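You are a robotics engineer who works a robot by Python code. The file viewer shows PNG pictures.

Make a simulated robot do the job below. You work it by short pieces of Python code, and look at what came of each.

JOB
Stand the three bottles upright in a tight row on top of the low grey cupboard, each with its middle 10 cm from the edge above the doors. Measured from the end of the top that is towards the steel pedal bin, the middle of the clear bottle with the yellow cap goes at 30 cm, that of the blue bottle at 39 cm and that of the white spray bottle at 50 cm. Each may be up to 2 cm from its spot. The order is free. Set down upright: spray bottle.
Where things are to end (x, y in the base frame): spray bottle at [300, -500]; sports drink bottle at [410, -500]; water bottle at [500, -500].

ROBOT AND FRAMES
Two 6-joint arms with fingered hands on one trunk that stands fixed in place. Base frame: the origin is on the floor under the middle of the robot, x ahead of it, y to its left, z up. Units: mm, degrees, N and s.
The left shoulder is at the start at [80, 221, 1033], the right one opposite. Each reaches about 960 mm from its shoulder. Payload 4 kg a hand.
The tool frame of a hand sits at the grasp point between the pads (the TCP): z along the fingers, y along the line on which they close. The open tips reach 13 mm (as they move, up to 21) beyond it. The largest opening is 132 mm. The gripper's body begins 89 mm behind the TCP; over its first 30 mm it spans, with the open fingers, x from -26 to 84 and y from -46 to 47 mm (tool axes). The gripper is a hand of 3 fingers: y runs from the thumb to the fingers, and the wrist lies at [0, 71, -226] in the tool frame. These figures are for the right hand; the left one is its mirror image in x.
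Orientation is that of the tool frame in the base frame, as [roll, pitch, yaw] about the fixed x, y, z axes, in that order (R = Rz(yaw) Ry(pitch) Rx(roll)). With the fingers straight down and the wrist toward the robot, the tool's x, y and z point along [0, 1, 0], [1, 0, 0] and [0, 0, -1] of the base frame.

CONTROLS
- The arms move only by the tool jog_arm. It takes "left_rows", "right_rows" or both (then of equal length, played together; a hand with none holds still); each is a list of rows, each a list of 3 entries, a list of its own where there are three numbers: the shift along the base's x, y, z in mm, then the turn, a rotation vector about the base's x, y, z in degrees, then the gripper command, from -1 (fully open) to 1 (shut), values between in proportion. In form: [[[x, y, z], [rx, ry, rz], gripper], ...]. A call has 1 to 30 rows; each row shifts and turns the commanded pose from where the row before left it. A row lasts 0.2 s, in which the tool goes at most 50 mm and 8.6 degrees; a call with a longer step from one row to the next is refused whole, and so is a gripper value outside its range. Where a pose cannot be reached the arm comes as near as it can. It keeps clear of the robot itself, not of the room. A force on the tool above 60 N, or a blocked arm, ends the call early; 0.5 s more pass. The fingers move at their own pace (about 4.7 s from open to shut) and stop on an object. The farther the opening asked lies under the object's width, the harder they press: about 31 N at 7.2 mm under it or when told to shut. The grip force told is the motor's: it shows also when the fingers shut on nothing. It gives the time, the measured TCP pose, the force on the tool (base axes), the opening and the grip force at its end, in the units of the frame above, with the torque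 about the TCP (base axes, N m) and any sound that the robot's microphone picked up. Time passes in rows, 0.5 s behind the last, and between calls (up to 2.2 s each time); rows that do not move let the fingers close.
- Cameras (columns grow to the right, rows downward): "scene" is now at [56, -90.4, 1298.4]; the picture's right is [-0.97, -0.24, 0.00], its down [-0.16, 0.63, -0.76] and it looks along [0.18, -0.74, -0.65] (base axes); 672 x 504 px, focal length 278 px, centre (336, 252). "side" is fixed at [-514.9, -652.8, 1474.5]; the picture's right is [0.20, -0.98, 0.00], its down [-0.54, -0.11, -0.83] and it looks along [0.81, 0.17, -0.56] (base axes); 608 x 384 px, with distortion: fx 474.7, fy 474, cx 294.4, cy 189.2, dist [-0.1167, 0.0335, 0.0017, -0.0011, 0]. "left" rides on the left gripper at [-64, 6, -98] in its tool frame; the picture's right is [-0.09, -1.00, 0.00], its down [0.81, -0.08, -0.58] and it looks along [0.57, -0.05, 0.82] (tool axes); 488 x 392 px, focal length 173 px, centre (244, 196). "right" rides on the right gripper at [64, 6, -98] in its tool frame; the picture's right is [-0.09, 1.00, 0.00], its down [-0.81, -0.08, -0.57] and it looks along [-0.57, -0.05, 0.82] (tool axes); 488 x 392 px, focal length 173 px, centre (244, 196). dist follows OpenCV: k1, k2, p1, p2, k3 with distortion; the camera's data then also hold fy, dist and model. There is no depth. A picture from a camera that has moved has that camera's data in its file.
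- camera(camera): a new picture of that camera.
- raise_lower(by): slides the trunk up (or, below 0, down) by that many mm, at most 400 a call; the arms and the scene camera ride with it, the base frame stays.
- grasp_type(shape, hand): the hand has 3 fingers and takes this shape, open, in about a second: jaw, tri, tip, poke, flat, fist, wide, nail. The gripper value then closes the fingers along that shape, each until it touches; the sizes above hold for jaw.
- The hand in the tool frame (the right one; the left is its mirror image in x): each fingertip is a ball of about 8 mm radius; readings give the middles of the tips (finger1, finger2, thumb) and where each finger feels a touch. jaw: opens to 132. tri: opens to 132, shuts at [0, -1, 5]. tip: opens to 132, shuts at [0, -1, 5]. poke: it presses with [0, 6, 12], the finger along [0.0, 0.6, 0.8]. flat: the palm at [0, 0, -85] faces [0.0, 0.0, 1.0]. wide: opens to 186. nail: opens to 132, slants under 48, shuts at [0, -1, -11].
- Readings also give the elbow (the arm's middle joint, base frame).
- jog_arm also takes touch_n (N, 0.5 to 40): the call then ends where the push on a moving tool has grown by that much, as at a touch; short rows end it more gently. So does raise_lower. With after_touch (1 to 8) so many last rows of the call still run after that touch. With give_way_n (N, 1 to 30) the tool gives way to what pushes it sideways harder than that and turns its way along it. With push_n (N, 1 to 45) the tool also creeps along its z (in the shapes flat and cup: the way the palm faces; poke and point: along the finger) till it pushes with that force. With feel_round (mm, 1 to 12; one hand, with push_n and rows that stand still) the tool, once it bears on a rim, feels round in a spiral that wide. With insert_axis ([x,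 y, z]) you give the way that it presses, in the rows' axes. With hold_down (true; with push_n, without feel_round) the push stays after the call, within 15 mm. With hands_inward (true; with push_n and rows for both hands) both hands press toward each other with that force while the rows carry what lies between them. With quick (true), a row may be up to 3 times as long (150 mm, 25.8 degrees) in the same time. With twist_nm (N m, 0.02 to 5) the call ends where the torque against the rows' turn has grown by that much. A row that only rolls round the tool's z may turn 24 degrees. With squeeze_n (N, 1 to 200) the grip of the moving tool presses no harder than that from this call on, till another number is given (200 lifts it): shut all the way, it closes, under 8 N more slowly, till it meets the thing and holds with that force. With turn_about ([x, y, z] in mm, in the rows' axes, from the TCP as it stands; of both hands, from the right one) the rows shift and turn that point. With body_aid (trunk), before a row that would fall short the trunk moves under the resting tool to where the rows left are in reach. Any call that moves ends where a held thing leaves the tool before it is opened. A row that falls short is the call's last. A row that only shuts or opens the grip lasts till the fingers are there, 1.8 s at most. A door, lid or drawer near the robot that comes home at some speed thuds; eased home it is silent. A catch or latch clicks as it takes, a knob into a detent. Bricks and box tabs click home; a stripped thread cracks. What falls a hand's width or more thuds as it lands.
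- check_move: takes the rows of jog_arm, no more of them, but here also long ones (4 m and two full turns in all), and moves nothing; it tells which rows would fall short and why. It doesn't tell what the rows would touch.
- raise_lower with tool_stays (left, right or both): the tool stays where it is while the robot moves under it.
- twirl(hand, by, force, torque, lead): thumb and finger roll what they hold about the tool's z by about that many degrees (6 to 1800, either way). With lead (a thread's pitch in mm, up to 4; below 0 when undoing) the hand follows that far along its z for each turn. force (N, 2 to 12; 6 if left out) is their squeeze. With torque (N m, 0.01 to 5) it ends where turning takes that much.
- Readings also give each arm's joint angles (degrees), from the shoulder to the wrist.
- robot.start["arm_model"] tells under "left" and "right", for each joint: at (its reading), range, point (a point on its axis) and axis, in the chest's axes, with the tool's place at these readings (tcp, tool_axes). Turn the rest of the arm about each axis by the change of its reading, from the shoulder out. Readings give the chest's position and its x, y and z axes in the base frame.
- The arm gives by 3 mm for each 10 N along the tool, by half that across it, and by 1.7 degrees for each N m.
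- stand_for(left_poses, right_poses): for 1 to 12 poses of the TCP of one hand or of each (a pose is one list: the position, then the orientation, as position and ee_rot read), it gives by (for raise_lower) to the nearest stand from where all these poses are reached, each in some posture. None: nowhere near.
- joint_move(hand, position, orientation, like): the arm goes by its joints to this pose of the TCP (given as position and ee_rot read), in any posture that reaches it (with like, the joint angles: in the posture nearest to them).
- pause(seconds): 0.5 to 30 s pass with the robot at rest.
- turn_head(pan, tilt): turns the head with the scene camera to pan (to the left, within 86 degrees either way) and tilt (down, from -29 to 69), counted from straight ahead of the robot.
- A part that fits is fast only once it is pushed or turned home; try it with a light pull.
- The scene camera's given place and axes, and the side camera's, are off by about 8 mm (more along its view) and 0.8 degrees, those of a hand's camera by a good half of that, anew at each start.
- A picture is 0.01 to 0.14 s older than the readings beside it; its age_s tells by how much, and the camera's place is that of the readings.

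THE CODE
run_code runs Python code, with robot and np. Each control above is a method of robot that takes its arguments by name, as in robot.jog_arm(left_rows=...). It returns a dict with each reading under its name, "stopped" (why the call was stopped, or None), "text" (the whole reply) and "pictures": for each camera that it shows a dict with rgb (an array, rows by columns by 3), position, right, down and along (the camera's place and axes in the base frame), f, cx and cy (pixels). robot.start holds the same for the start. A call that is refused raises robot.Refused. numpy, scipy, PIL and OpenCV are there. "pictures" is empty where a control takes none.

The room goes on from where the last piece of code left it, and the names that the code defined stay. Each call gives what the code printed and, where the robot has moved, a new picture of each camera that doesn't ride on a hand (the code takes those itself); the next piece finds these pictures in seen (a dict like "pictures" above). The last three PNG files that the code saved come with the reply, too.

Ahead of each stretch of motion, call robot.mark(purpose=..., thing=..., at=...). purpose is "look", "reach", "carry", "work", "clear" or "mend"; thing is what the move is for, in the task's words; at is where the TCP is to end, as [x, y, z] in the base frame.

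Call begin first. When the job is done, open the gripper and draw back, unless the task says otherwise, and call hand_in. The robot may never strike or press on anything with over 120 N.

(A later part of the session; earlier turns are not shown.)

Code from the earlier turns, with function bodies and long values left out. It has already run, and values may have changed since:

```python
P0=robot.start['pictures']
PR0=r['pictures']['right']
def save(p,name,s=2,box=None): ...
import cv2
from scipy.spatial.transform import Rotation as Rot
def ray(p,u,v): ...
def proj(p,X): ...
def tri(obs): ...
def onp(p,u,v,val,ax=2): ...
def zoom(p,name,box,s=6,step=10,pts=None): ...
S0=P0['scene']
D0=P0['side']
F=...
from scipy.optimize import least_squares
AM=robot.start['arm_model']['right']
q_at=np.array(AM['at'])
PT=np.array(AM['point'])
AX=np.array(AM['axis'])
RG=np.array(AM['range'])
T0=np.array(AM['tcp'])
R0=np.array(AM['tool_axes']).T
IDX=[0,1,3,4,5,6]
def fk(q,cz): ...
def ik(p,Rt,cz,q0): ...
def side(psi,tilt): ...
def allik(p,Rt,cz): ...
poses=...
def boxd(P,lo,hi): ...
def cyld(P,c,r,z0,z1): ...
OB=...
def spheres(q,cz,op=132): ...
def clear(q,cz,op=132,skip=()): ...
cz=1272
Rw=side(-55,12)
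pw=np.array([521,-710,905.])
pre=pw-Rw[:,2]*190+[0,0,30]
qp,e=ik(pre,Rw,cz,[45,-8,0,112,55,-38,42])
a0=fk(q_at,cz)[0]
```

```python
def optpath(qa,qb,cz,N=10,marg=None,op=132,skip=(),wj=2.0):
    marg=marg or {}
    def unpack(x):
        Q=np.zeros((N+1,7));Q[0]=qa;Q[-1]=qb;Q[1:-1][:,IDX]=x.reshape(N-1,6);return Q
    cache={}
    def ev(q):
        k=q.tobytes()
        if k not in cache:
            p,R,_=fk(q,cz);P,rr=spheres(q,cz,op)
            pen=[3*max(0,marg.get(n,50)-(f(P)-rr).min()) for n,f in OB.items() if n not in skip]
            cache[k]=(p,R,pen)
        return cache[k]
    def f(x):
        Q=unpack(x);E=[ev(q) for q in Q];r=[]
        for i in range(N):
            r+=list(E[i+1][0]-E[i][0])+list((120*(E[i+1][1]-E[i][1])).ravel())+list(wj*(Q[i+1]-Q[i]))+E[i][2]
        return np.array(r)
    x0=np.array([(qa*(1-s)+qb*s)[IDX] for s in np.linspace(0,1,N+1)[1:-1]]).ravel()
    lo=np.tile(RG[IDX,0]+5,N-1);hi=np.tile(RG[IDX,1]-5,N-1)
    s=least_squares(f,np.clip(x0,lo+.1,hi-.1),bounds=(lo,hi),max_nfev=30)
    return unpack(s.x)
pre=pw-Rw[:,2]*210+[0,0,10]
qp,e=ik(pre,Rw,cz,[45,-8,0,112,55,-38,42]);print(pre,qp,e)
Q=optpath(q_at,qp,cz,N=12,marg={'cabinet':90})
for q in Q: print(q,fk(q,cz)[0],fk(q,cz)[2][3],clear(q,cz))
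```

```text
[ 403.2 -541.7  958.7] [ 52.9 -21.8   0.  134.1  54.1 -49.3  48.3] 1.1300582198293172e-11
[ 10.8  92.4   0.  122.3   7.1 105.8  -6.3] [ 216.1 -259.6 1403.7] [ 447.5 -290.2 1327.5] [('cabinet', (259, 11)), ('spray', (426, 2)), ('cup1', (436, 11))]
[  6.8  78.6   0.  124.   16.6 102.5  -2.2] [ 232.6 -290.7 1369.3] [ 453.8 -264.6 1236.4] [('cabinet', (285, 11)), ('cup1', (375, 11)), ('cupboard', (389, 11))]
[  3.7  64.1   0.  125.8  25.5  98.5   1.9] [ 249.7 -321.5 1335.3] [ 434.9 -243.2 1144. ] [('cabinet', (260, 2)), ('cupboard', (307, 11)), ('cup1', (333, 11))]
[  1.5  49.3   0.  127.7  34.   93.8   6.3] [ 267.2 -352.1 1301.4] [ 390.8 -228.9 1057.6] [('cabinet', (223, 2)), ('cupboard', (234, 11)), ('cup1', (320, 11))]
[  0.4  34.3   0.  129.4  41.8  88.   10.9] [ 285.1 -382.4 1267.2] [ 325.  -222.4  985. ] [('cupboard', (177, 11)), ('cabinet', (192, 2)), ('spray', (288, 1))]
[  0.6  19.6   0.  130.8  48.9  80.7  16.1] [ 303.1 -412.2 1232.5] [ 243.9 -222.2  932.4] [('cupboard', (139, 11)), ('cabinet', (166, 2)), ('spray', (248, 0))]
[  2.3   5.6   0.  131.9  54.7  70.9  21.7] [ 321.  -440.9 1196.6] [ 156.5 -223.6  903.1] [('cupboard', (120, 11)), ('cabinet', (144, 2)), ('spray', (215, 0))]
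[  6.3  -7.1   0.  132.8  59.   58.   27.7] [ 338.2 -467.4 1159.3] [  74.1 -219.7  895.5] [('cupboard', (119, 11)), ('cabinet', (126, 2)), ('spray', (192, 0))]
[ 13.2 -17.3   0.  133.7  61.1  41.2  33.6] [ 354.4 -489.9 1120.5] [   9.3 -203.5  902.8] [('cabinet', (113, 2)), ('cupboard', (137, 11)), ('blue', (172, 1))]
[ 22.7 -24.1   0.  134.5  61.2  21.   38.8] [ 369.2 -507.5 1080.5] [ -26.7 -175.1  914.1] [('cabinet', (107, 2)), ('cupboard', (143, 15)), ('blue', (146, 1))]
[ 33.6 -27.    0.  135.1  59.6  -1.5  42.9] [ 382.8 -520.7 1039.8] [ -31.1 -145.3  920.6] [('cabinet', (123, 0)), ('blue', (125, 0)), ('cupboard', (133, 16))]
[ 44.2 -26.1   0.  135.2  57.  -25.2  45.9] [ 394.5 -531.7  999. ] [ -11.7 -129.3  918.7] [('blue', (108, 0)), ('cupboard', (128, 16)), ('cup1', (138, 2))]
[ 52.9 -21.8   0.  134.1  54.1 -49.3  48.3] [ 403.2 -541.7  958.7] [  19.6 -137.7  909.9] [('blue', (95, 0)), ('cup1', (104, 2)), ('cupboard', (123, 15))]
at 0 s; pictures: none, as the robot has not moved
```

```python
from scipy.interpolate import CubicSpline
ST={}
def upd(r,show=True):
    ST.update(r)
    if show: print({k:r.get(k) for k in ['stopped','t','right_position','right_ee_rot','right_ft_force','right_torque','right_opening','right_grip_force','right_joint angles','chest position']})
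    return r
def cur():
    return np.array(ST['right_position'],float),Rot.from_euler('xyz',ST['right_ee_rot'],degrees=True).as_matrix()
def rows_from(poses,g,start=None):
    p,R=start or cur();rows=[]
    gs=np.broadcast_to(g,(len(poses),))
    for (a,B),gg in zip(poses,gs):
        rows.append([[float(v) for v in a-p],[float(v) for v in Rot.from_matrix(B@R.T).as_rotvec(degrees=True)],float(gg)]);p,R=a,B
    return rows
def resample(fn,vmax=38,wmax=7.5,ramp=2.0):
    # fn(s)->(p,R), s in 0..1 ; rows with eased ends
    S=np.linspace(0,1,301);E=[fn(s) for s in S]
    c=np.r_[0,np.cumsum([max(np.linalg.norm(E[i+1][0]-E[i][0])/vmax,np.degrees(Rot.from_matrix(E[i+1][1]@E[i][1].T).magnitude())/wmax)+1e-9 for i in range(300)])]
    n=1
    while True:
        w=np.minimum(1,np.minimum(np.arange(n)+.7,np.arange(n)[::-1]+.7)/(ramp+.5))
        if w.sum()>=c[-1]: break
        n+=1
    return [fn(s) for s in np.interp(np.cumsum(w)/w.sum()*c[-1],c,S)]
def eul(R): return [float(v) for v in Rot.from_matrix(R).as_euler('xyz',degrees=True)]
robot.mark(purpose='reach',thing='water bottle',at=pw.tolist())
r=upd(robot.raise_lower(by=240))
cz=ST['chest position'][2]
sp=CubicSpline(np.arange(13),Q)
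off=cur()[0]-fk(Q[0],cz)[0]
def fn(s):
    p,R,_=fk(sp(s*8.7),cz);return p+off*(1-s),R
rows=rows_from(resample(fn),-1);print(len(rows))
print(robot.check_move(right_rows=rows)['text'])
PR1=robot.camera(camera='right')['pictures']['right'];save(PR1,'a.png',2)
```

```text
{'stopped': None, 't': 3.6, 'right_position': [220.3, -259.8, 1401.7], 'right_ee_rot': [-180.0, 0.0, 90.0], 'right_ft_force': [1.2, -0.3, -0.1], 'right_torque': [0.01, -0.03, -0.02], 'right_opening': 131.8, 'right_grip_force': 0.0, 'right_joint angles': [10.8, 92.3, 0.0, 122.5, 7.1, 105.7, -6.3], 'chest position': [4.1, -1.0, 1273.9]}
24
every row is in reach
right fingertips at the last pose, as now bent (base frame): [[298.0, -520.0, 1063.0], [312.0, -523.0, 1044.0], [422.0, -493.0, 1141.0]]
at 4 s; pictures: scene, side, a.png
```

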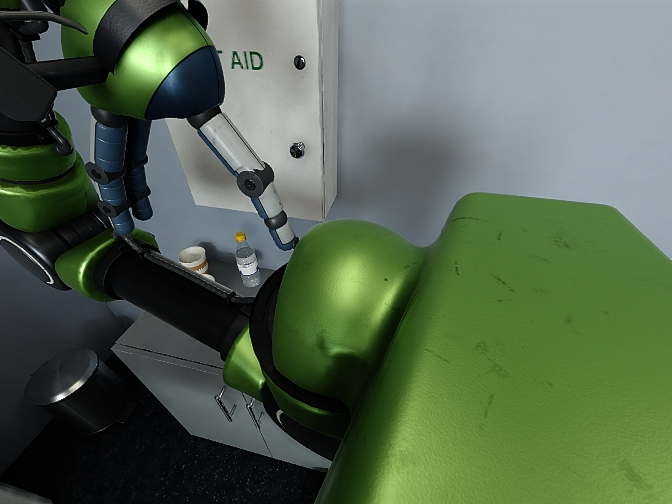

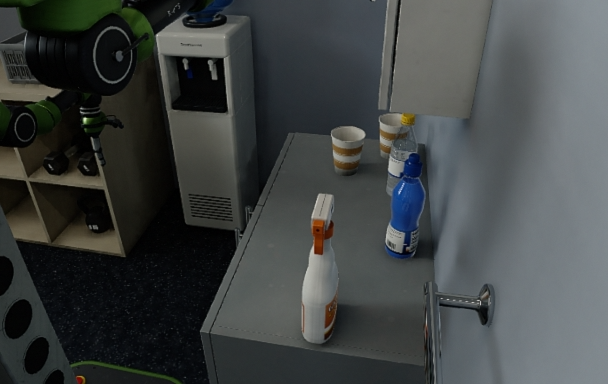

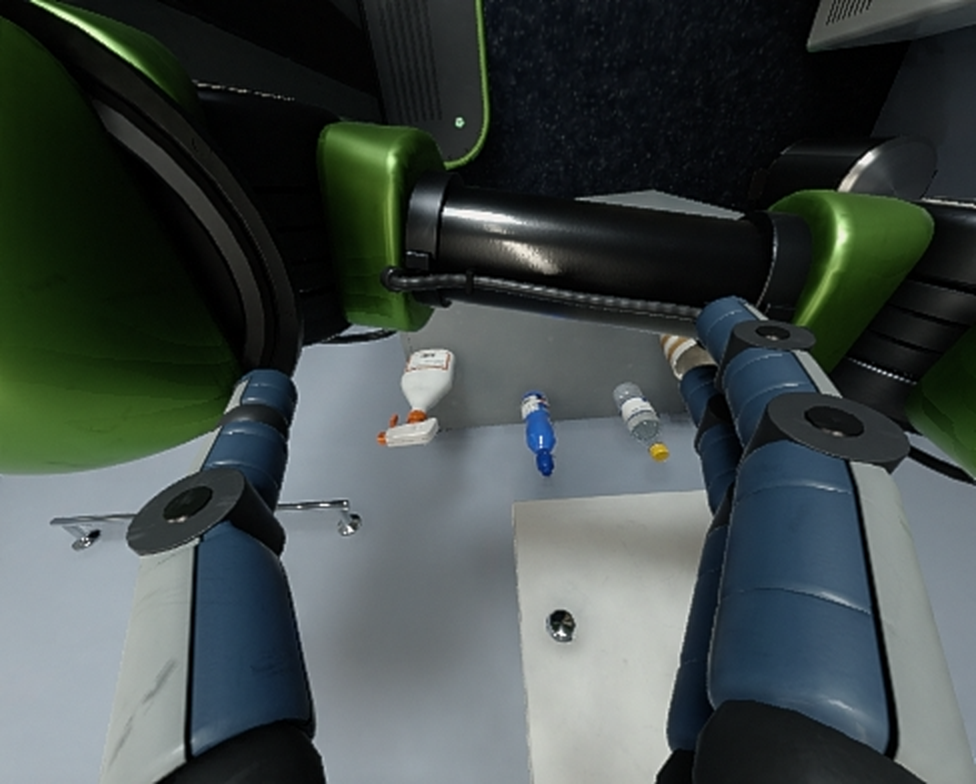

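```python
S1=seen['scene']
print('knob',tri([(S1,296,150),(PR1,281,313),(S0,284,-3)]))
r=upd(robot.jog_arm(right_rows=rows))
PR2=robot.camera(camera='right')['pictures']['right'];save(PR2,'a.png',2.5)
cz=ST['chest position'][2];qa=np.array(ST['right_joint angles'])
qp,e=ik(pre,Rw,cz,qp)
for s in np.linspace(0,1,6):
    q=qa*(1-s)+qp*s;print(q,fk(q,cz)[0],clear(q,cz))
```

```text
knob (array([ 273.5, -643.7, 1322.8]), [5.1, 7.6, 3.5])
{'stopped': None, 't': 9.2, 'right_position': [364.9, -504.5, 1094.7], 'right_ee_rot': [-70.4, -51.6, 168.8], 'right_ft_force': [0.7, 0.3, 0.2], 'right_torque': [-0.02, 0.01, 0.0], 'right_opening': 131.8, 'right_grip_force': 0.0, 'right_joint angles': [19.8, -22.2, 0.0, 134.8, 62.1, 27.0, 36.5], 'chest position': [3.7, -0.5, 1272.8]}
[ 19.8 -22.2   0.  134.8  62.1  27.   36.5] [ 364.2 -503.4 1097.8] [('cabinet', (106, 2)), ('cupboard', (147, 14)), ('blue', (152, 1))]
[ 26.4 -22.1   0.  134.6  60.5  11.8  38.8] [ 388.8 -515.1 1090.7] [('cabinet', (94, 0)), ('blue', (137, 1)), ('cupboard', (142, 15))]
[ 33.  -22.1   0.  134.5  59.   -3.5  41.2] [ 407.2 -525.3 1071.6] [('cabinet', (91, 0)), ('blue', (126, 0)), ('cupboard', (136, 15))]
[ 39.7 -22.    0.  134.3  57.4 -18.7  43.5] [ 416.9 -533.9 1041.6] [('cabinet', (103, 0)), ('blue', (114, 0)), ('cupboard', (131, 15))]
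[ 46.3 -21.9   0.  134.2  55.8 -33.9  45.8] [ 416.  -539.9 1002.9] [('blue', (105, 0)), ('cup1', (123, 2)), ('cupboard', (127, 15))]
[ 52.9 -21.8   0.  134.   54.3 -49.2  48.1] [ 403.2 -541.7  958.7] [('blue', (95, 0)), ('cup1', (104, 2)), ('cupboard', (123, 15))]
at 9 s; pictures: scene, side, a.png
```

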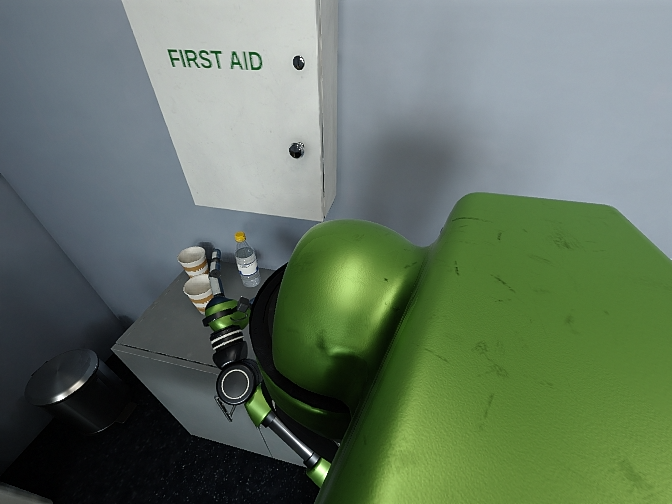

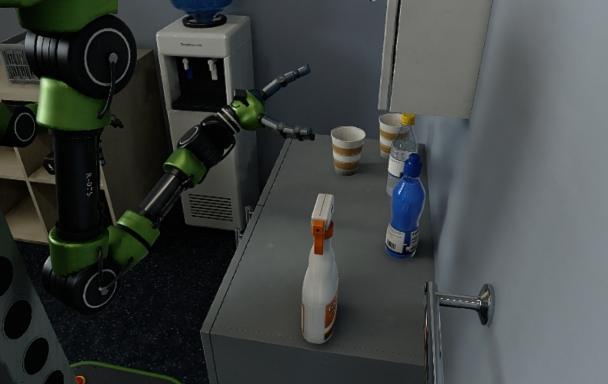

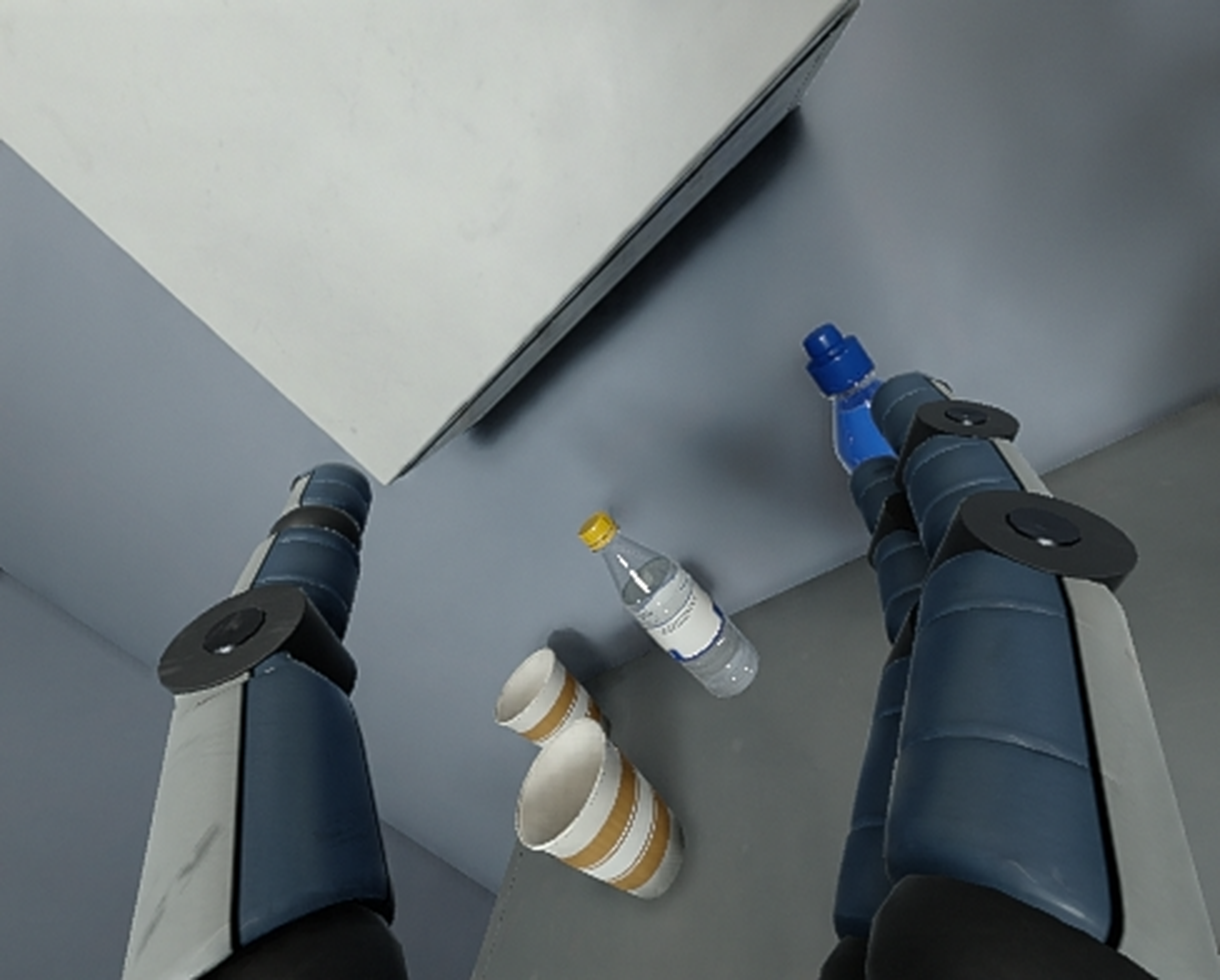

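```python
S2=seen['scene'];D2=seen['side'];pose2=cur()
r=upd(robot.joint_move(hand='right',position=pre.tolist(),orientation=eul(Rw),like=qp.tolist()))
PR3=robot.camera(camera='right')['pictures']['right'];save(PR3,'a.png',2.5)
zoom(PR3,'b.png',(180,40,320,220),6,pts=[(521,-710,z) for z in (800,850,905,950,1010)])
zoom(PR2,'c.png',(190,115,370,370),5,pts=[(521,-710,z) for z in (800,850,905,950,1010)]+[(291,-718,1033)])
```

```text
{'stopped': None, 't': 12.2, 'right_position': [404.0, -540.9, 959.3], 'right_ee_rot': [-179.2, -78.1, -55.9], 'right_ft_force': [0.0, -0.3, 1.4], 'right_torque': [-0.02, 0.01, -0.02], 'right_opening': 131.8, 'right_grip_force': 0.1, 'right_joint angles': [52.8, -21.8, 0.0, 134.3, 54.3, -49.0, 48.4], 'chest position': [3.7, -0.5, 1272.8]}
at 12 s; pictures: scene, side, a.png, b.png, c.png
```

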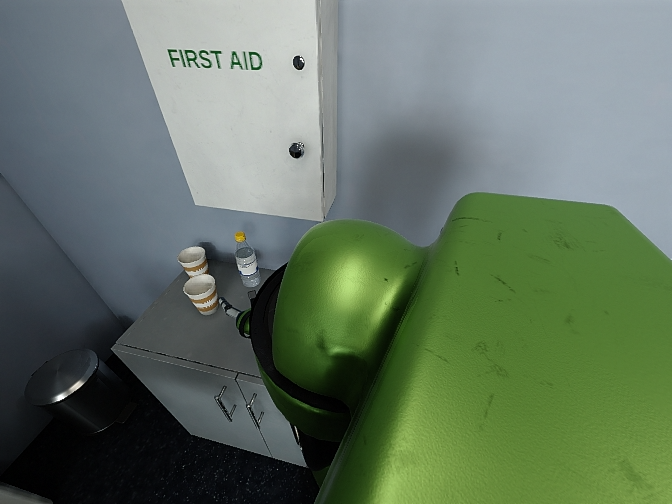

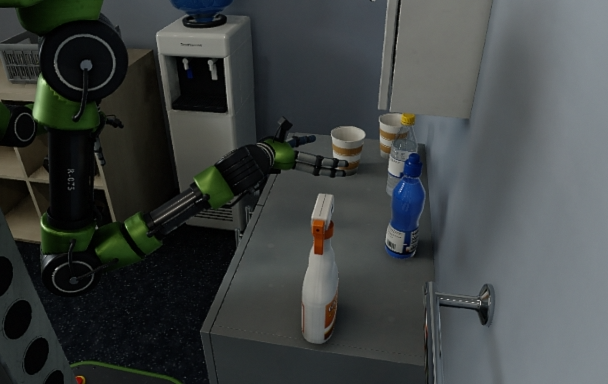

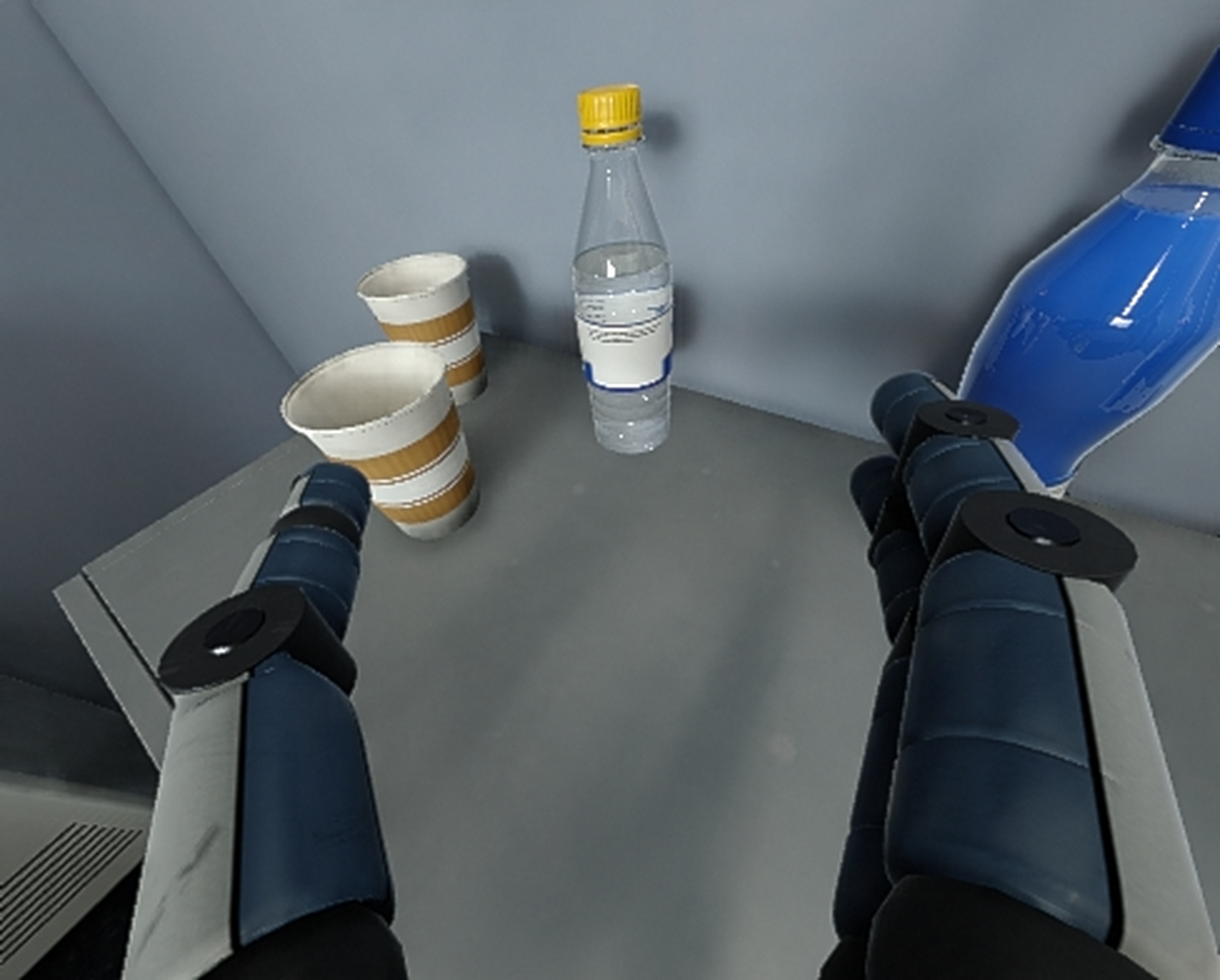

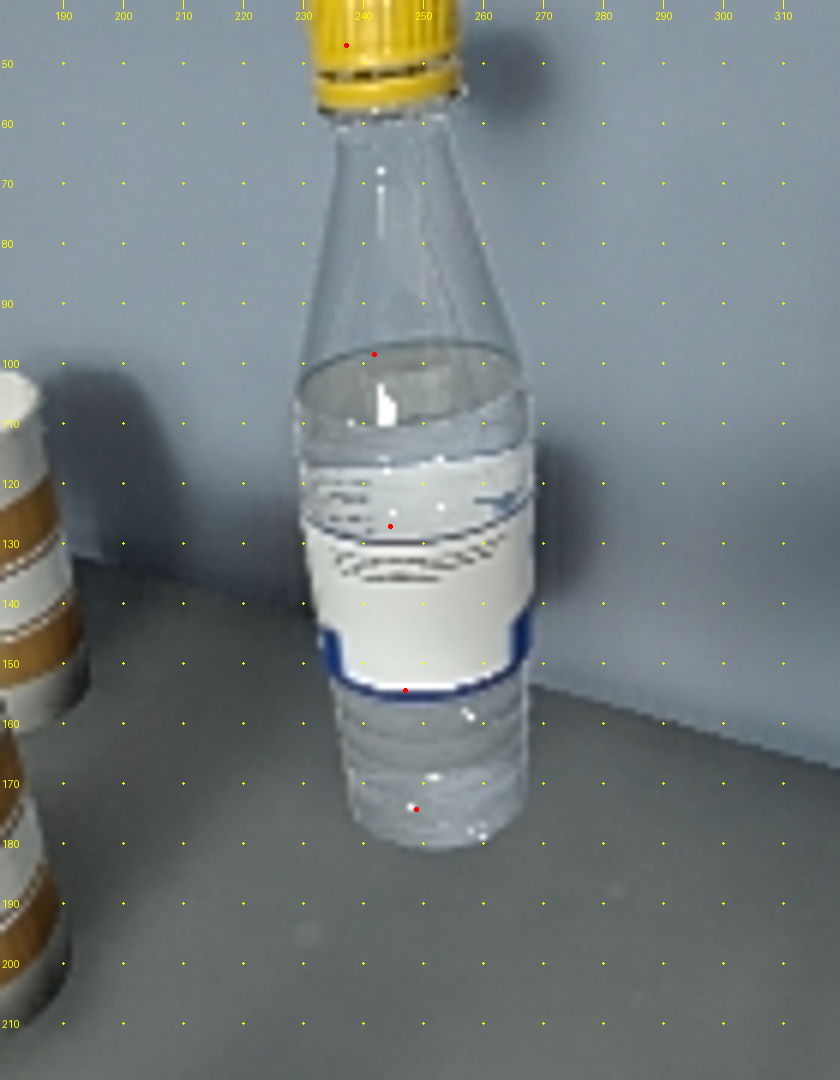

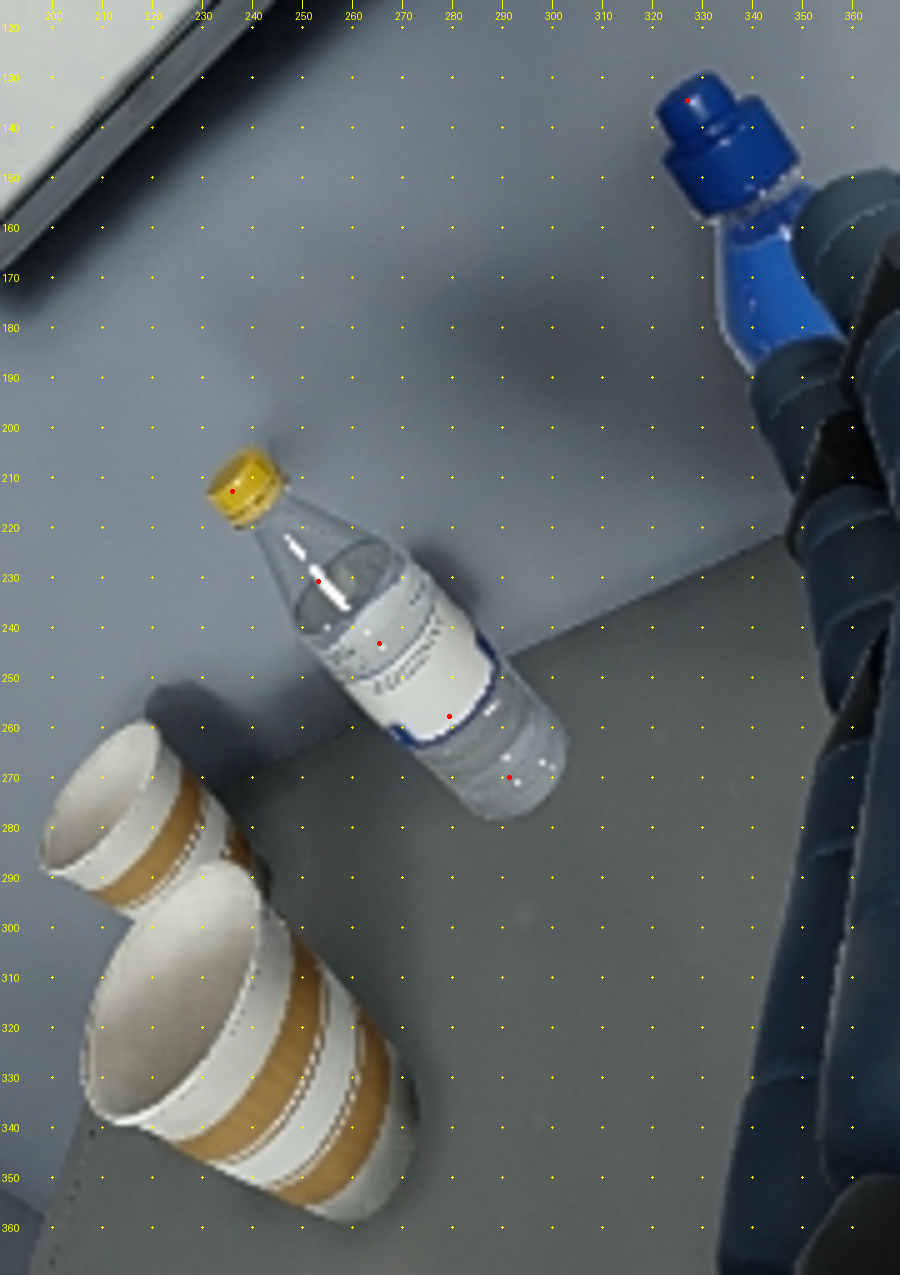

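```python
S3=seen['scene'];D3=seen['side'];pose3=cur()
def blob(p,X,kind,w=22):
    u,v=proj(p,X);hsv=cv2.cvtColor(p['rgb'],cv2.COLOR_RGB2HSV).astype(int)
    m=(hsv[...,0]>=19)&(hsv[...,0]<=32)&(hsv[...,1]>150)&(hsv[...,2]>60)
    m=cv2.morphologyEx(m.astype(np.uint8),cv2.MORPH_CLOSE,np.ones((4,4)) if 0 else np.ones((5,5)))
    n,l,st,c=cv2.connectedComponentsWithStats(m)
    i=1+np.argmin([np.hypot(*(c[j]-[u,v]))+(100 if st[j,4]<15 else 0) for j in range(1,n)])
    return (p,*c[i])
yc=[blob(p,(520,-712,1010),'y') for p in (S3,D0,PR1,PR2,PR3)]
print([np.array(o[1:]) for o in yc],tri(yc),tri(yc[2:]))
tips=[pose3[0]+pose3[1]@np.array(t) for t in ST['right_fingertips']]
tips2=[pose2[0]+pose2[1]@np.array(t) for t in ST['right_fingertips']]
edge=[(x,y,800) for x in range(0,801,100) for y in (-400,-380,-800)]+[(x,y,800) for x in (0,800) for y in (-500,-600,-700)]
zoom(PR3,'a.png',(0,100,488,392),3,step=20,pts=tips+edge[12:])
zoom(D3,'b.png',(190,90,450,380),4,pts=tips+edge)
zoom(S3,'c.png',(100,220,290,450),5,pts=tips+edge)
```

```text
[array([239.9, 236.3]), array([407.6, 118.7]), array([329.1, 225.8]), array([238.5, 211.5]), array([243.9,  45.7])] (array([ 512. , -706.3, 1009. ]), [8.3, 2.6, 2.7, 1.6, 4.0]) (array([ 511.5, -708.5, 1010.7]), [0.4, 1.3, 1.6])
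at 12 s; pictures: a.png, b.png, c.png
```

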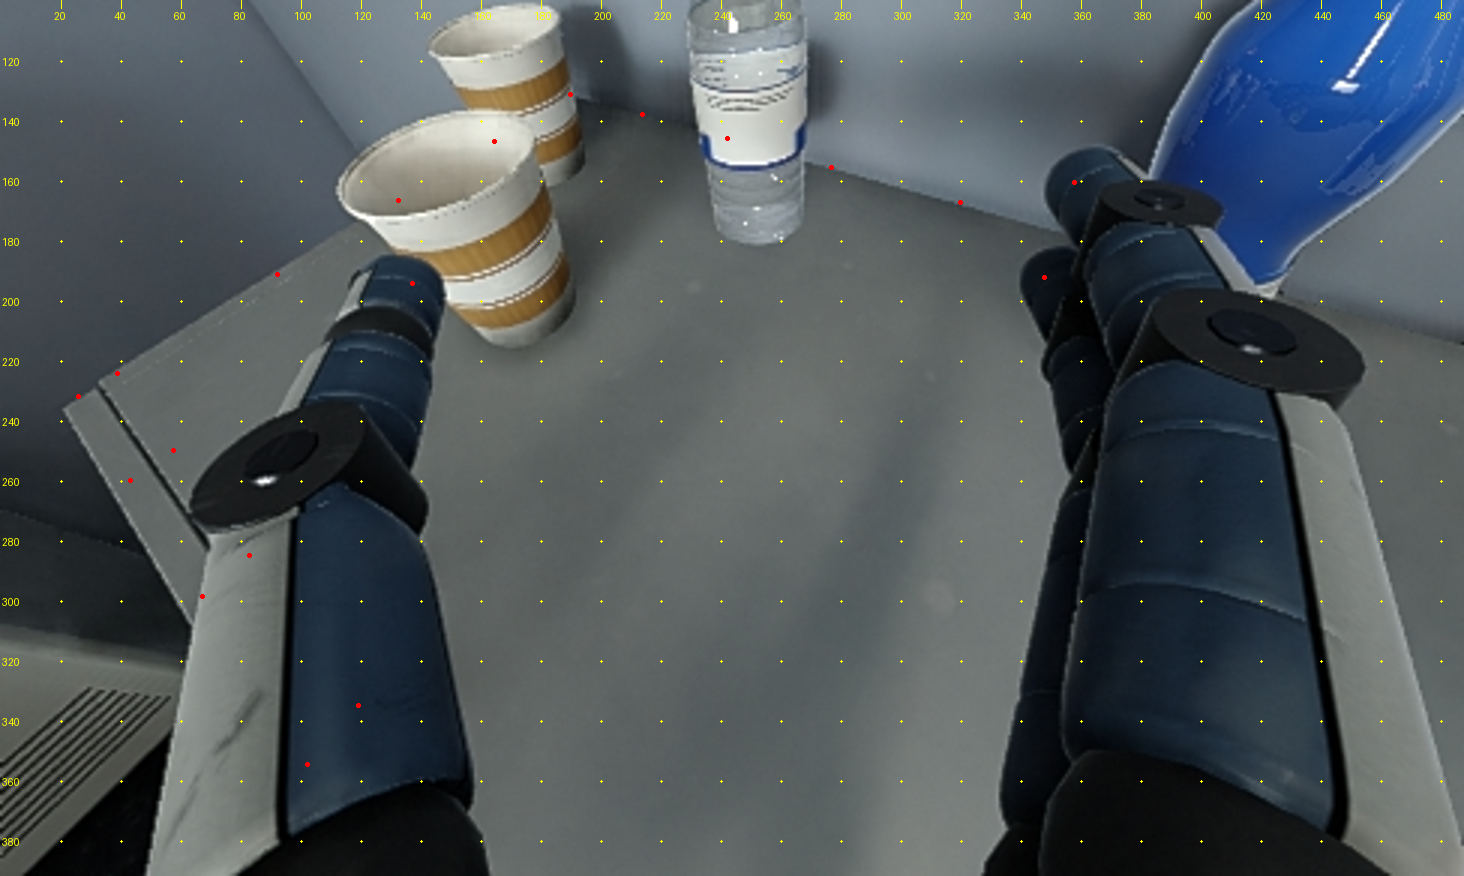

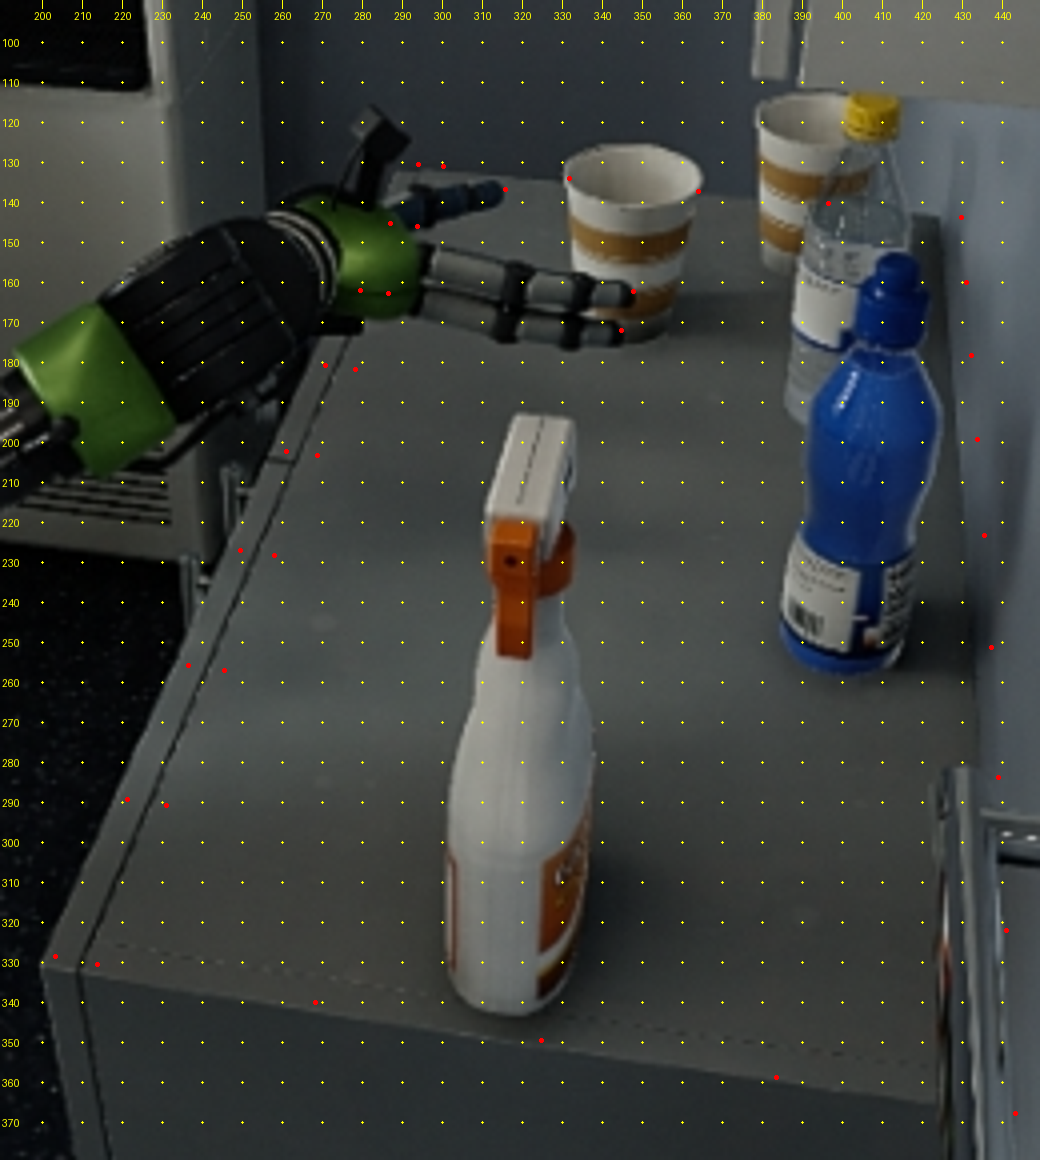

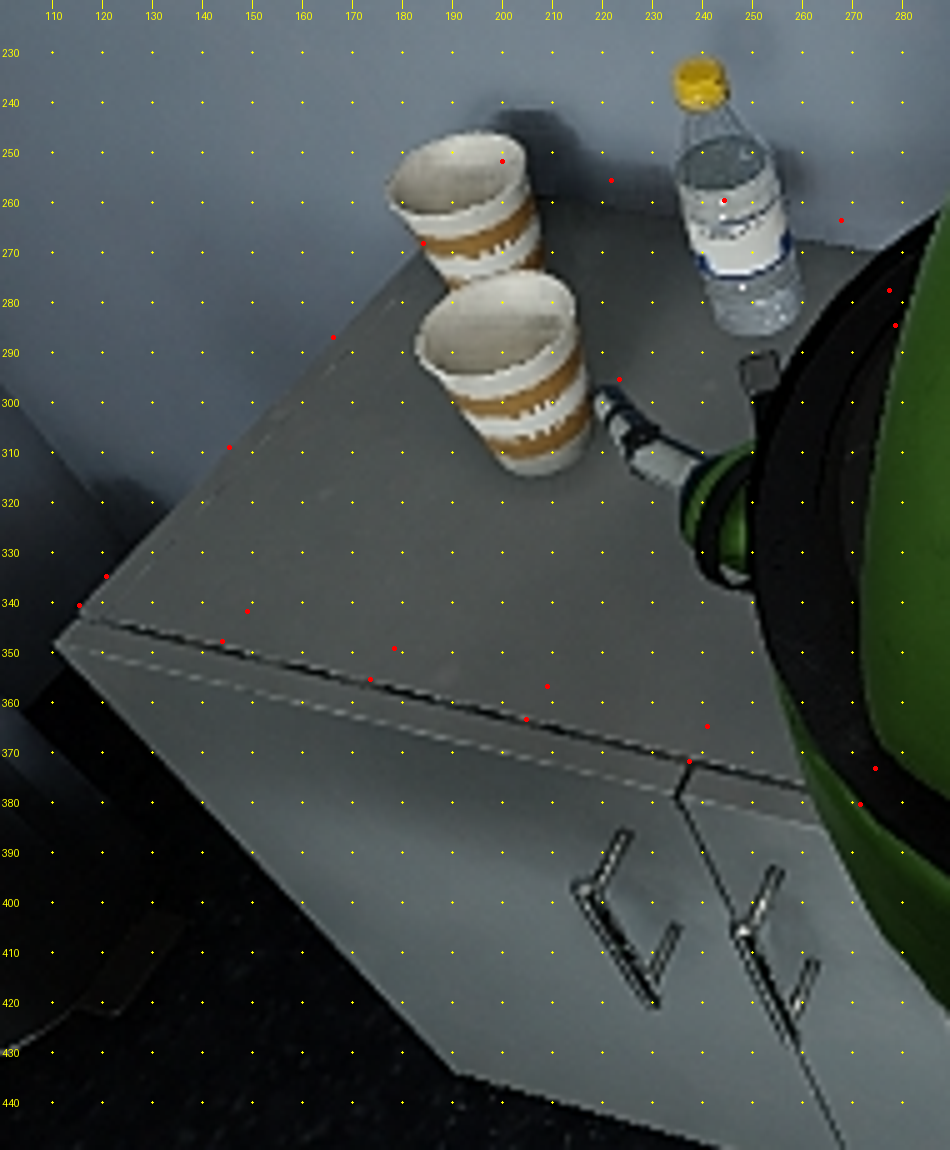

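```python
def kind(p): return 'side' if 'dist' in p else ('scene' if p['f']>200 else 'hand')
CAL={'side':np.zeros(6),'scene':np.zeros(6),'hand':np.zeros(6)}
def cal(p,C=None):
    c=(C or CAL)[kind(p)];M=np.c_[p['right'],p['down'],p['along']]
    M2=M@Rot.from_rotvec(np.radians(c[3:])).as_matrix();o=dict(p)
    o.update(position=p['position']+M@c[:3],right=M2[:,0],down=M2[:,1],along=M2[:,2]);return o
G={'yc':yc,'bluetop':F['bluetop']+[(PR2,326.5,134),(PR1,272.6,235)],'nozzle':F['nozzle'],'collar':F['collar'],'trigtip':F['trigtip'],
'cup1':F['cup1rim']+[(S3,198.7,284),(PR2,224.5,312),(PR3,146,153.5)],'cup2':F['cup2rim']+[(S3,191,254),(PR2,209.5,274),(PR3,165,110)],
'spot':F['spot'],'spot2':[(PR2,294.5,297.5),(PR3,231,195),(PR0,337.5,217)],'spot3':[(PR0,285.7,201.3),(PR3,312.5,298.5)],
'cabc':F['cabcorner']+[(PR1,256,252)]}
names=list(G)
known=[(D3,tips[0],344.5,162.8),(D3,tips[1],341.7,172.7),(D3,tips[2],312.5,137.7),(S3,tips[2],220.7,299),(PR3,tips[0],359.5,162.5),(PR3,tips[1],349.5,193.5),(PR3,tips[2],136.5,196.5)]
# edge observations: (pic,u,v,axis,param index) params: x0,x1,yf,yb,ydoor,z
EO=[(D0,209.3,332.5,0,0),(D0,209.3,332.5,1,2),(D0,294.7,132.5,0,1),(D0,294.7,132.5,1,2),(D0,424,143.5,0,1),(D0,424,143.5,1,3),(D0,423,365,0,0),(D0,433,270,1,3),(D0,200,331,1,4),(D0,288,132.3,1,4),
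(S3,116,342.3,0,1),(S3,116,342.3,1,2),(S3,237.7,371.3,1,2),(S3,110.5,348.3,1,4),(S3,235,379,1,4),(S3,183,270,0,1),(S3,273,269.7,1,3),(S0,59,293,0,1),(S0,59,293,1,4),(S0,255,215.5,1,3),
(PR3,32.5,227,0,1),(PR3,33,227,1,2),(PR3,63,271,1,2),(PR3,20.3,236,1,4),(PR3,62,306,1,4),(PR3,119,174.5,0,1),(PR3,268,153.3,1,3),(PR3,348,176.3,1,3),(PR3,486,214,1,3),
(PR2,292,245.5,1,3),(PR2,346,221.5,1,3),(PR2,195.5,368,0,1),(PR0,212,162.8,1,2),(PR0,272,157.3,1,2),(PR0,174,172,0,0),(PR0,189,213,0,0),(PR0,210,253,1,3),(PR0,328,245,1,3)]
def solve():
    names=list(G)
    def f(x):
        C={'side':x[:6],'scene':x[6:12],'hand':x[12:18]};e=x[18:24];X=x[24:].reshape(-1,3);r=[];cc={}
        def c(p):
            if id(p) not in cc: cc[id(p)]=cal(p,C)
            return cc[id(p)]
        for k,s in (('side',1),('scene',1),('hand',.55)): r+=list(C[k]/(s*np.array([5,5,8,.5,.5,.5])))
        for n,P in zip(names,X):
            for p,u,v in G[n]: r+=list((proj(c(p),P)-[u,v])/.8)
        for p,P,u,v in known: r+=list((proj(c(p),P)-[u,v])/1.2)
        for p,u,v,ax,i in EO:
            o,d=ray(c(p),u,v);P=o+d*(e[5]-o[2])/d[2];r.append((P[ax]-e[i])/2.5)
        return np.array(r)
    x0=np.r_[np.zeros(18),0,800,-400,-800,-380,800,np.ravel([tri(G[n])[0] for n in names])]
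    s=least_squares(f,x0,loss='soft_l1');x=s.x
    CAL.update(side=x[:6],scene=x[6:12],hand=x[12:18]);print(CAL,'edges',x[18:24],'rms',np.sqrt(np.mean(s.fun**2)))
    for n,P in zip(names,x[24:].reshape(-1,3)): print(n,P)
solve()
```

```text
{'side': array([-1.8,  0.2, -5.8,  0.1,  0.4,  0.7]), 'scene': array([-2. , -0.4, -2.9,  0.6,  0.6,  0.4]), 'hand': array([-0.6, -1.5,  2. , -0.2,  0.1,  0.1])} edges [  -3.1  799.7 -393.  -794.7 -373.1  799.8] rms 0.6312494413239006
yc [ 515.1 -716.1 1008.8]
bluetop [ 291.2 -723.1 1033.5]
nozzle [   0.3 -581.1 1061.4]
collar [  58.5 -583.  1016.4]
trigtip [  17.9 -580.6 1001.3]
cup1 [ 601.7 -572.8  911.2]
cup2 [ 709.3 -692.   913.7]
spot [ 253.1 -444.2  801.2]
spot2 [ 520.7 -643.9  795.3]
spot3 [ 330.9 -554.9  796.9]
cabc [ 218.3 -648.  1155.1]
at 12 s; pictures: none, as the robot has not moved
```

```python
from scipy.spatial.transform import Slerp
def gv(op): return float(1-2*op/132)
def line(pb,Rb,start=None):
    pa,Ra=start or cur();sl=Slerp([0,1],Rot.from_matrix([Ra,Rb]));pb=np.array(pb,float)
    return lambda s:(pa+(pb-pa)*s,sl(min(max(s,0),1)).as_matrix())
def ring(c,r,z,n=24): return [(c[0]+r*np.cos(a),c[1]+r*np.sin(a),z) for a in np.linspace(0,2*np.pi,n,endpoint=False)]
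def hand(): return robot.camera(camera='right')['pictures']['right']
def sim(poses,op=100,skip=(),every=2):
    q=np.array(ST['right_joint angles']);cz=ST['chest position'][2]
    for i,(p,R) in enumerate(poses):
        q,e=ik(p,R,cz,q)
        if i%every==0 or i==len(poses)-1: print(i,p,q,round(e,1),clear(q,cz,op,skip))
pw=np.array([514.5,-715.5,903.])
poses=resample(line(pw,Rw),vmax=32);sim(poses,100,('water',))
rows=rows_from(poses,gv(98));c=robot.check_move(right_rows=rows)['text'];print(c)
if c.startswith('every'):
    robot.mark(purpose='reach',thing='water bottle',at=pw.tolist())
    r=upd(robot.jog_arm(right_rows=rows));print(r['right_fingertips'])
    PR4=hand();zoom(cal(PR4),'a.png',(0,0,488,392),3,step=20,pts=ring(pw,33,903)+ring(pw,33,860)+ring(pw,31,803))
```

```text
0 [ 408.5 -548.   957. ] [ 52.7 -20.6   0.  132.8  54.2 -48.8  48.3] 0.0 [('cup1', (105, 2)), ('blue', (106, 0)), ('cupboard', (119, 15))]
2 [ 435.3 -590.4  943.4] [ 53.6 -13.    0.  124.5  55.4 -49.2  46.9] 0.0 [('cup1', (69, 2)), ('blue', (90, 0)), ('cupboard', (94, 14))]
4 [ 467.2 -640.8  927.1] [ 54.3  -4.4   0.  113.6  57.6 -48.5  43.8] 0.0 [('cup1', (44, 2)), ('cupboard', (73, 13)), ('blue', (79, 4))]
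6 [ 499.2 -691.3  910.8] [ 54.8   4.    0.  101.5  60.8 -47.1  39.2] 0.0 [('cup1', (37, 5)), ('wall', (49, 0)), ('cupboard', (60, 13))]
8 [ 514.5 -715.5  903. ] [ 55.    8.2   0.   95.1  62.8 -46.3  36.4] 0.0 [('wall', (25, 0)), ('cup1', (45, 5)), ('blue', (53, 17))]
every row is in reach
right fingertips at the last pose, as now bent (base frame): [[458.0, -765.0, 913.0], [455.0, -761.0, 890.0], [578.0, -676.0, 901.0]]
{'stopped': None, 't': 14.5, 'right_position': [511.7, -717.5, 901.2], 'right_ee_rot': [177.8, -77.9, -52.9], 'right_ft_force': [0.5, -0.4, -0.2], 'right_torque': [-0.02, -0.02, 0.01], 'right_opening': 96.4, 'right_grip_force': 0.0, 'right_joint angles': [55.4, 8.2, 0.0, 95.4, 62.8, -46.6, 36.4], 'chest position': [2.3, -1.0, 1272.6]}
[[12.0, 57.0, 4.9], [-12.5, 56.8, 4.8], [-0.3, -58.6, 3.6]]
at 15 s; pictures: scene, side, a.png
```

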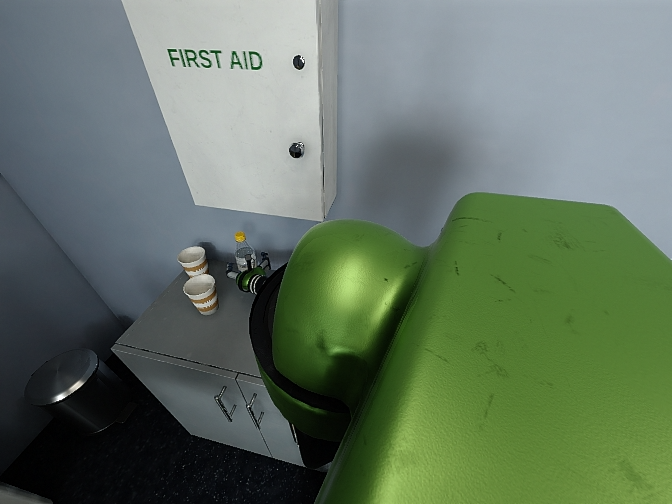

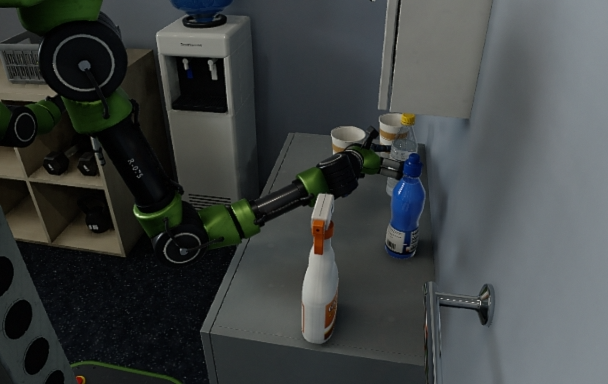

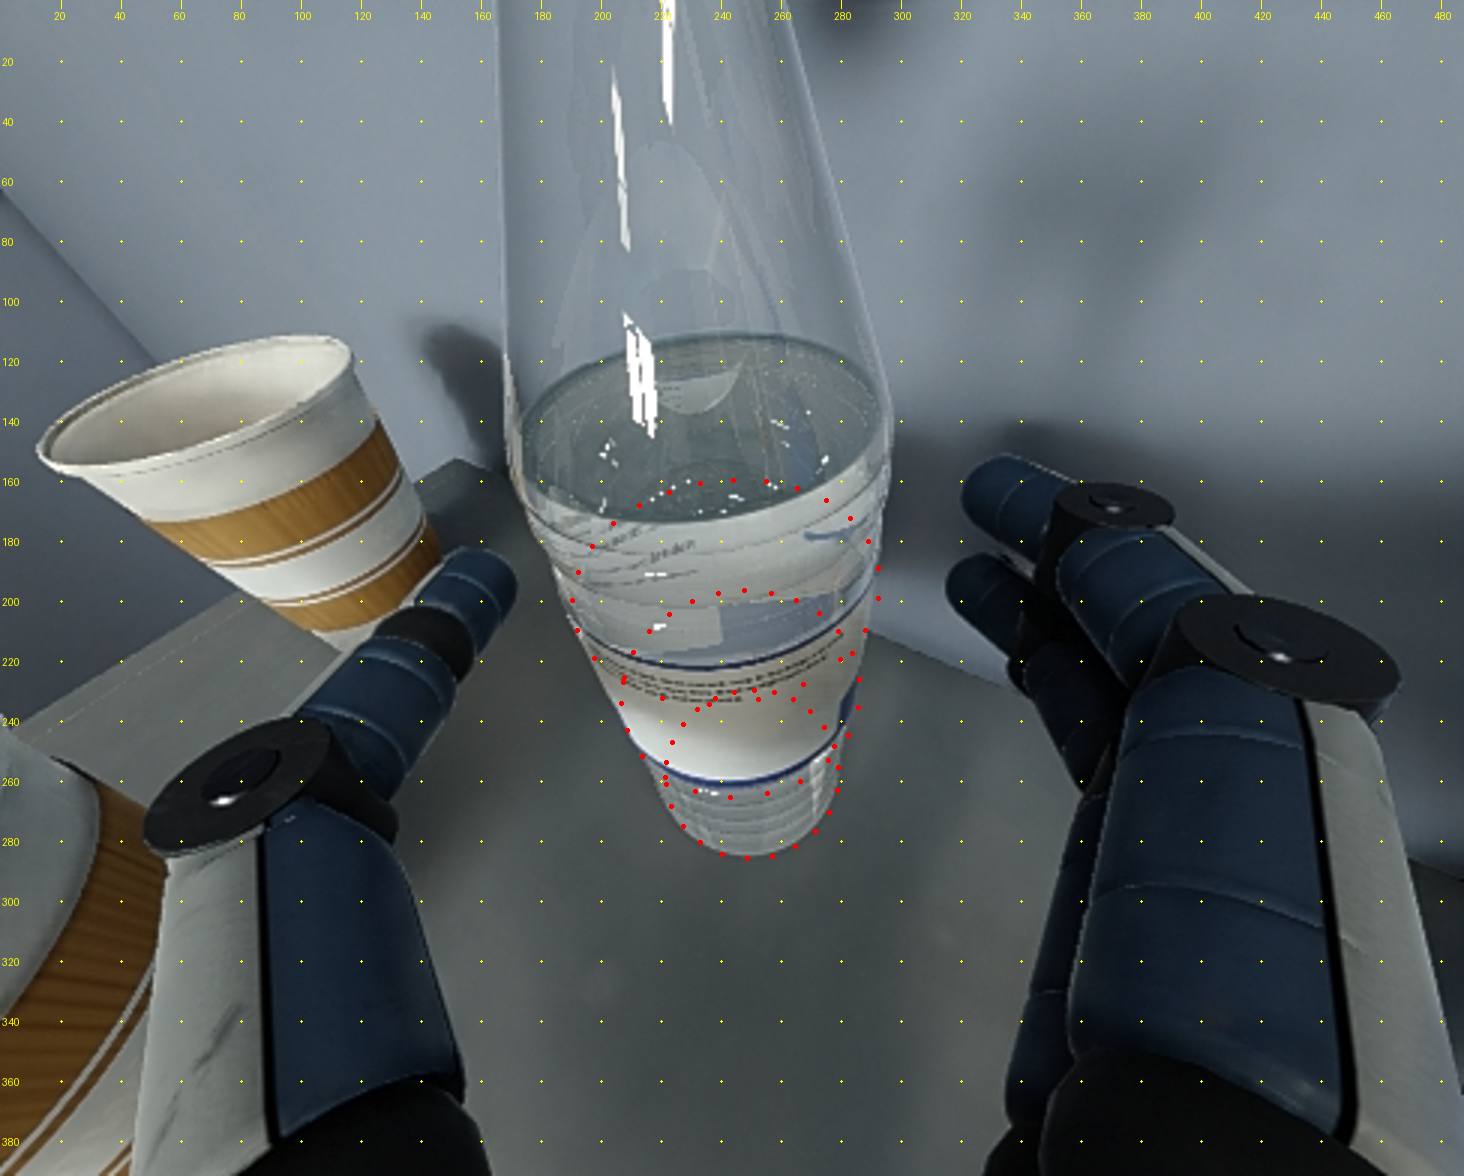

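```python
wc=np.array([515.3,-715.0,902.])
p,R=cur();tgt=wc-R[:,2]*2+R[:,1]*0.7;d=tgt-p;d[2]=0;print(d)
rows=[[d.tolist(),[0,0,0],gv(85)]]+[[[0,0,0],[0,0,0],1]]*2
r=upd(robot.jog_arm(right_rows=rows,squeeze_n=24));print(r['text'])
PR5=hand();zoom(cal(PR5),'a.png',(0,0,488,392),2,step=20,pts=ring(wc,32.5,903)+ring(wc,31,803))
```

```text
[1.9 3.7 0. ]
{'stopped': None, 't': 17.2, 'right_position': [513.7, -714.0, 902.1], 'right_ee_rot': [177.8, -77.9, -52.9], 'right_ft_force': [0.4, -1.6, 0.4], 'right_torque': [-0.04, 0.06, 0.02], 'right_opening': 54.9, 'right_grip_force': 24.1, 'right_joint angles': [54.8, 8.0, 0.0, 95.7, 62.3, -46.2, 36.8], 'chest position': [2.3, -1.2, 1272.6]}
t: 17.2
left_position: [729.1, 220.6, 742.5]
left_ee_rot: [151.5, -0.2, 90.0]
left_ft_force: [-0.1, -0.6, 0.4]
left_mean force: [0.07, 0.01, 0.01]
left_torque: [0.02, -0.02, -0.02]
left_opening: 131.7
left_grip_force: 0.0
left_shape: jaw
left_fingertips: [[-11.6, 74.1, 5.7], [12.3, 74.6, 4.7], [0.1, -74.9, 3.5]]
left_joint angles: [0.0, 37.1, 0.0, 55.9, 0.0, -104.3, -0.1]
left_elbow: [337.3, 219.2, 998.8]
right_position: [513.7, -714.0, 902.1]
right_ee_rot: [177.8, -77.9, -52.9]
right_ft_force: [0.4, -1.6, 0.4]
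right_mean force: [-0.36, -0.74, -0.09]
right_torque: [-0.04, 0.06, 0.02]
right_opening: 54.9
right_grip_force: 24.1
right_shape: jaw
right_fingertips: [[11.2, 35.8, 4.9], [-11.9, 37.2, 5.1], [-0.6, -34.5, 2.7]]
right_touch: [[11.3, 30.4, 4.2], [-11.7, 31.4, 5.2], [-0.1, -29.3, 4.7]]
right_joint angles: [54.8, 8.0, 0.0, 95.7, 62.3, -46.2, 36.8]
right_elbow: [129.0, -295.5, 907.9]
right joints allow a turn about the tool's z of: [70.0, -270.0]
trunk travel left (down, up): [-525.0, 315.0]
chest position: [2.3, -1.2, 1272.6]
chest axes: [[1.0, 0.0, -0.0026], [0.0, 1.0, 0.001], [0.0026, -0.001, 1.0]]
head pan, tilt: [-76.3, 40.4]
at 17 s; pictures: scene, side, a.png
```

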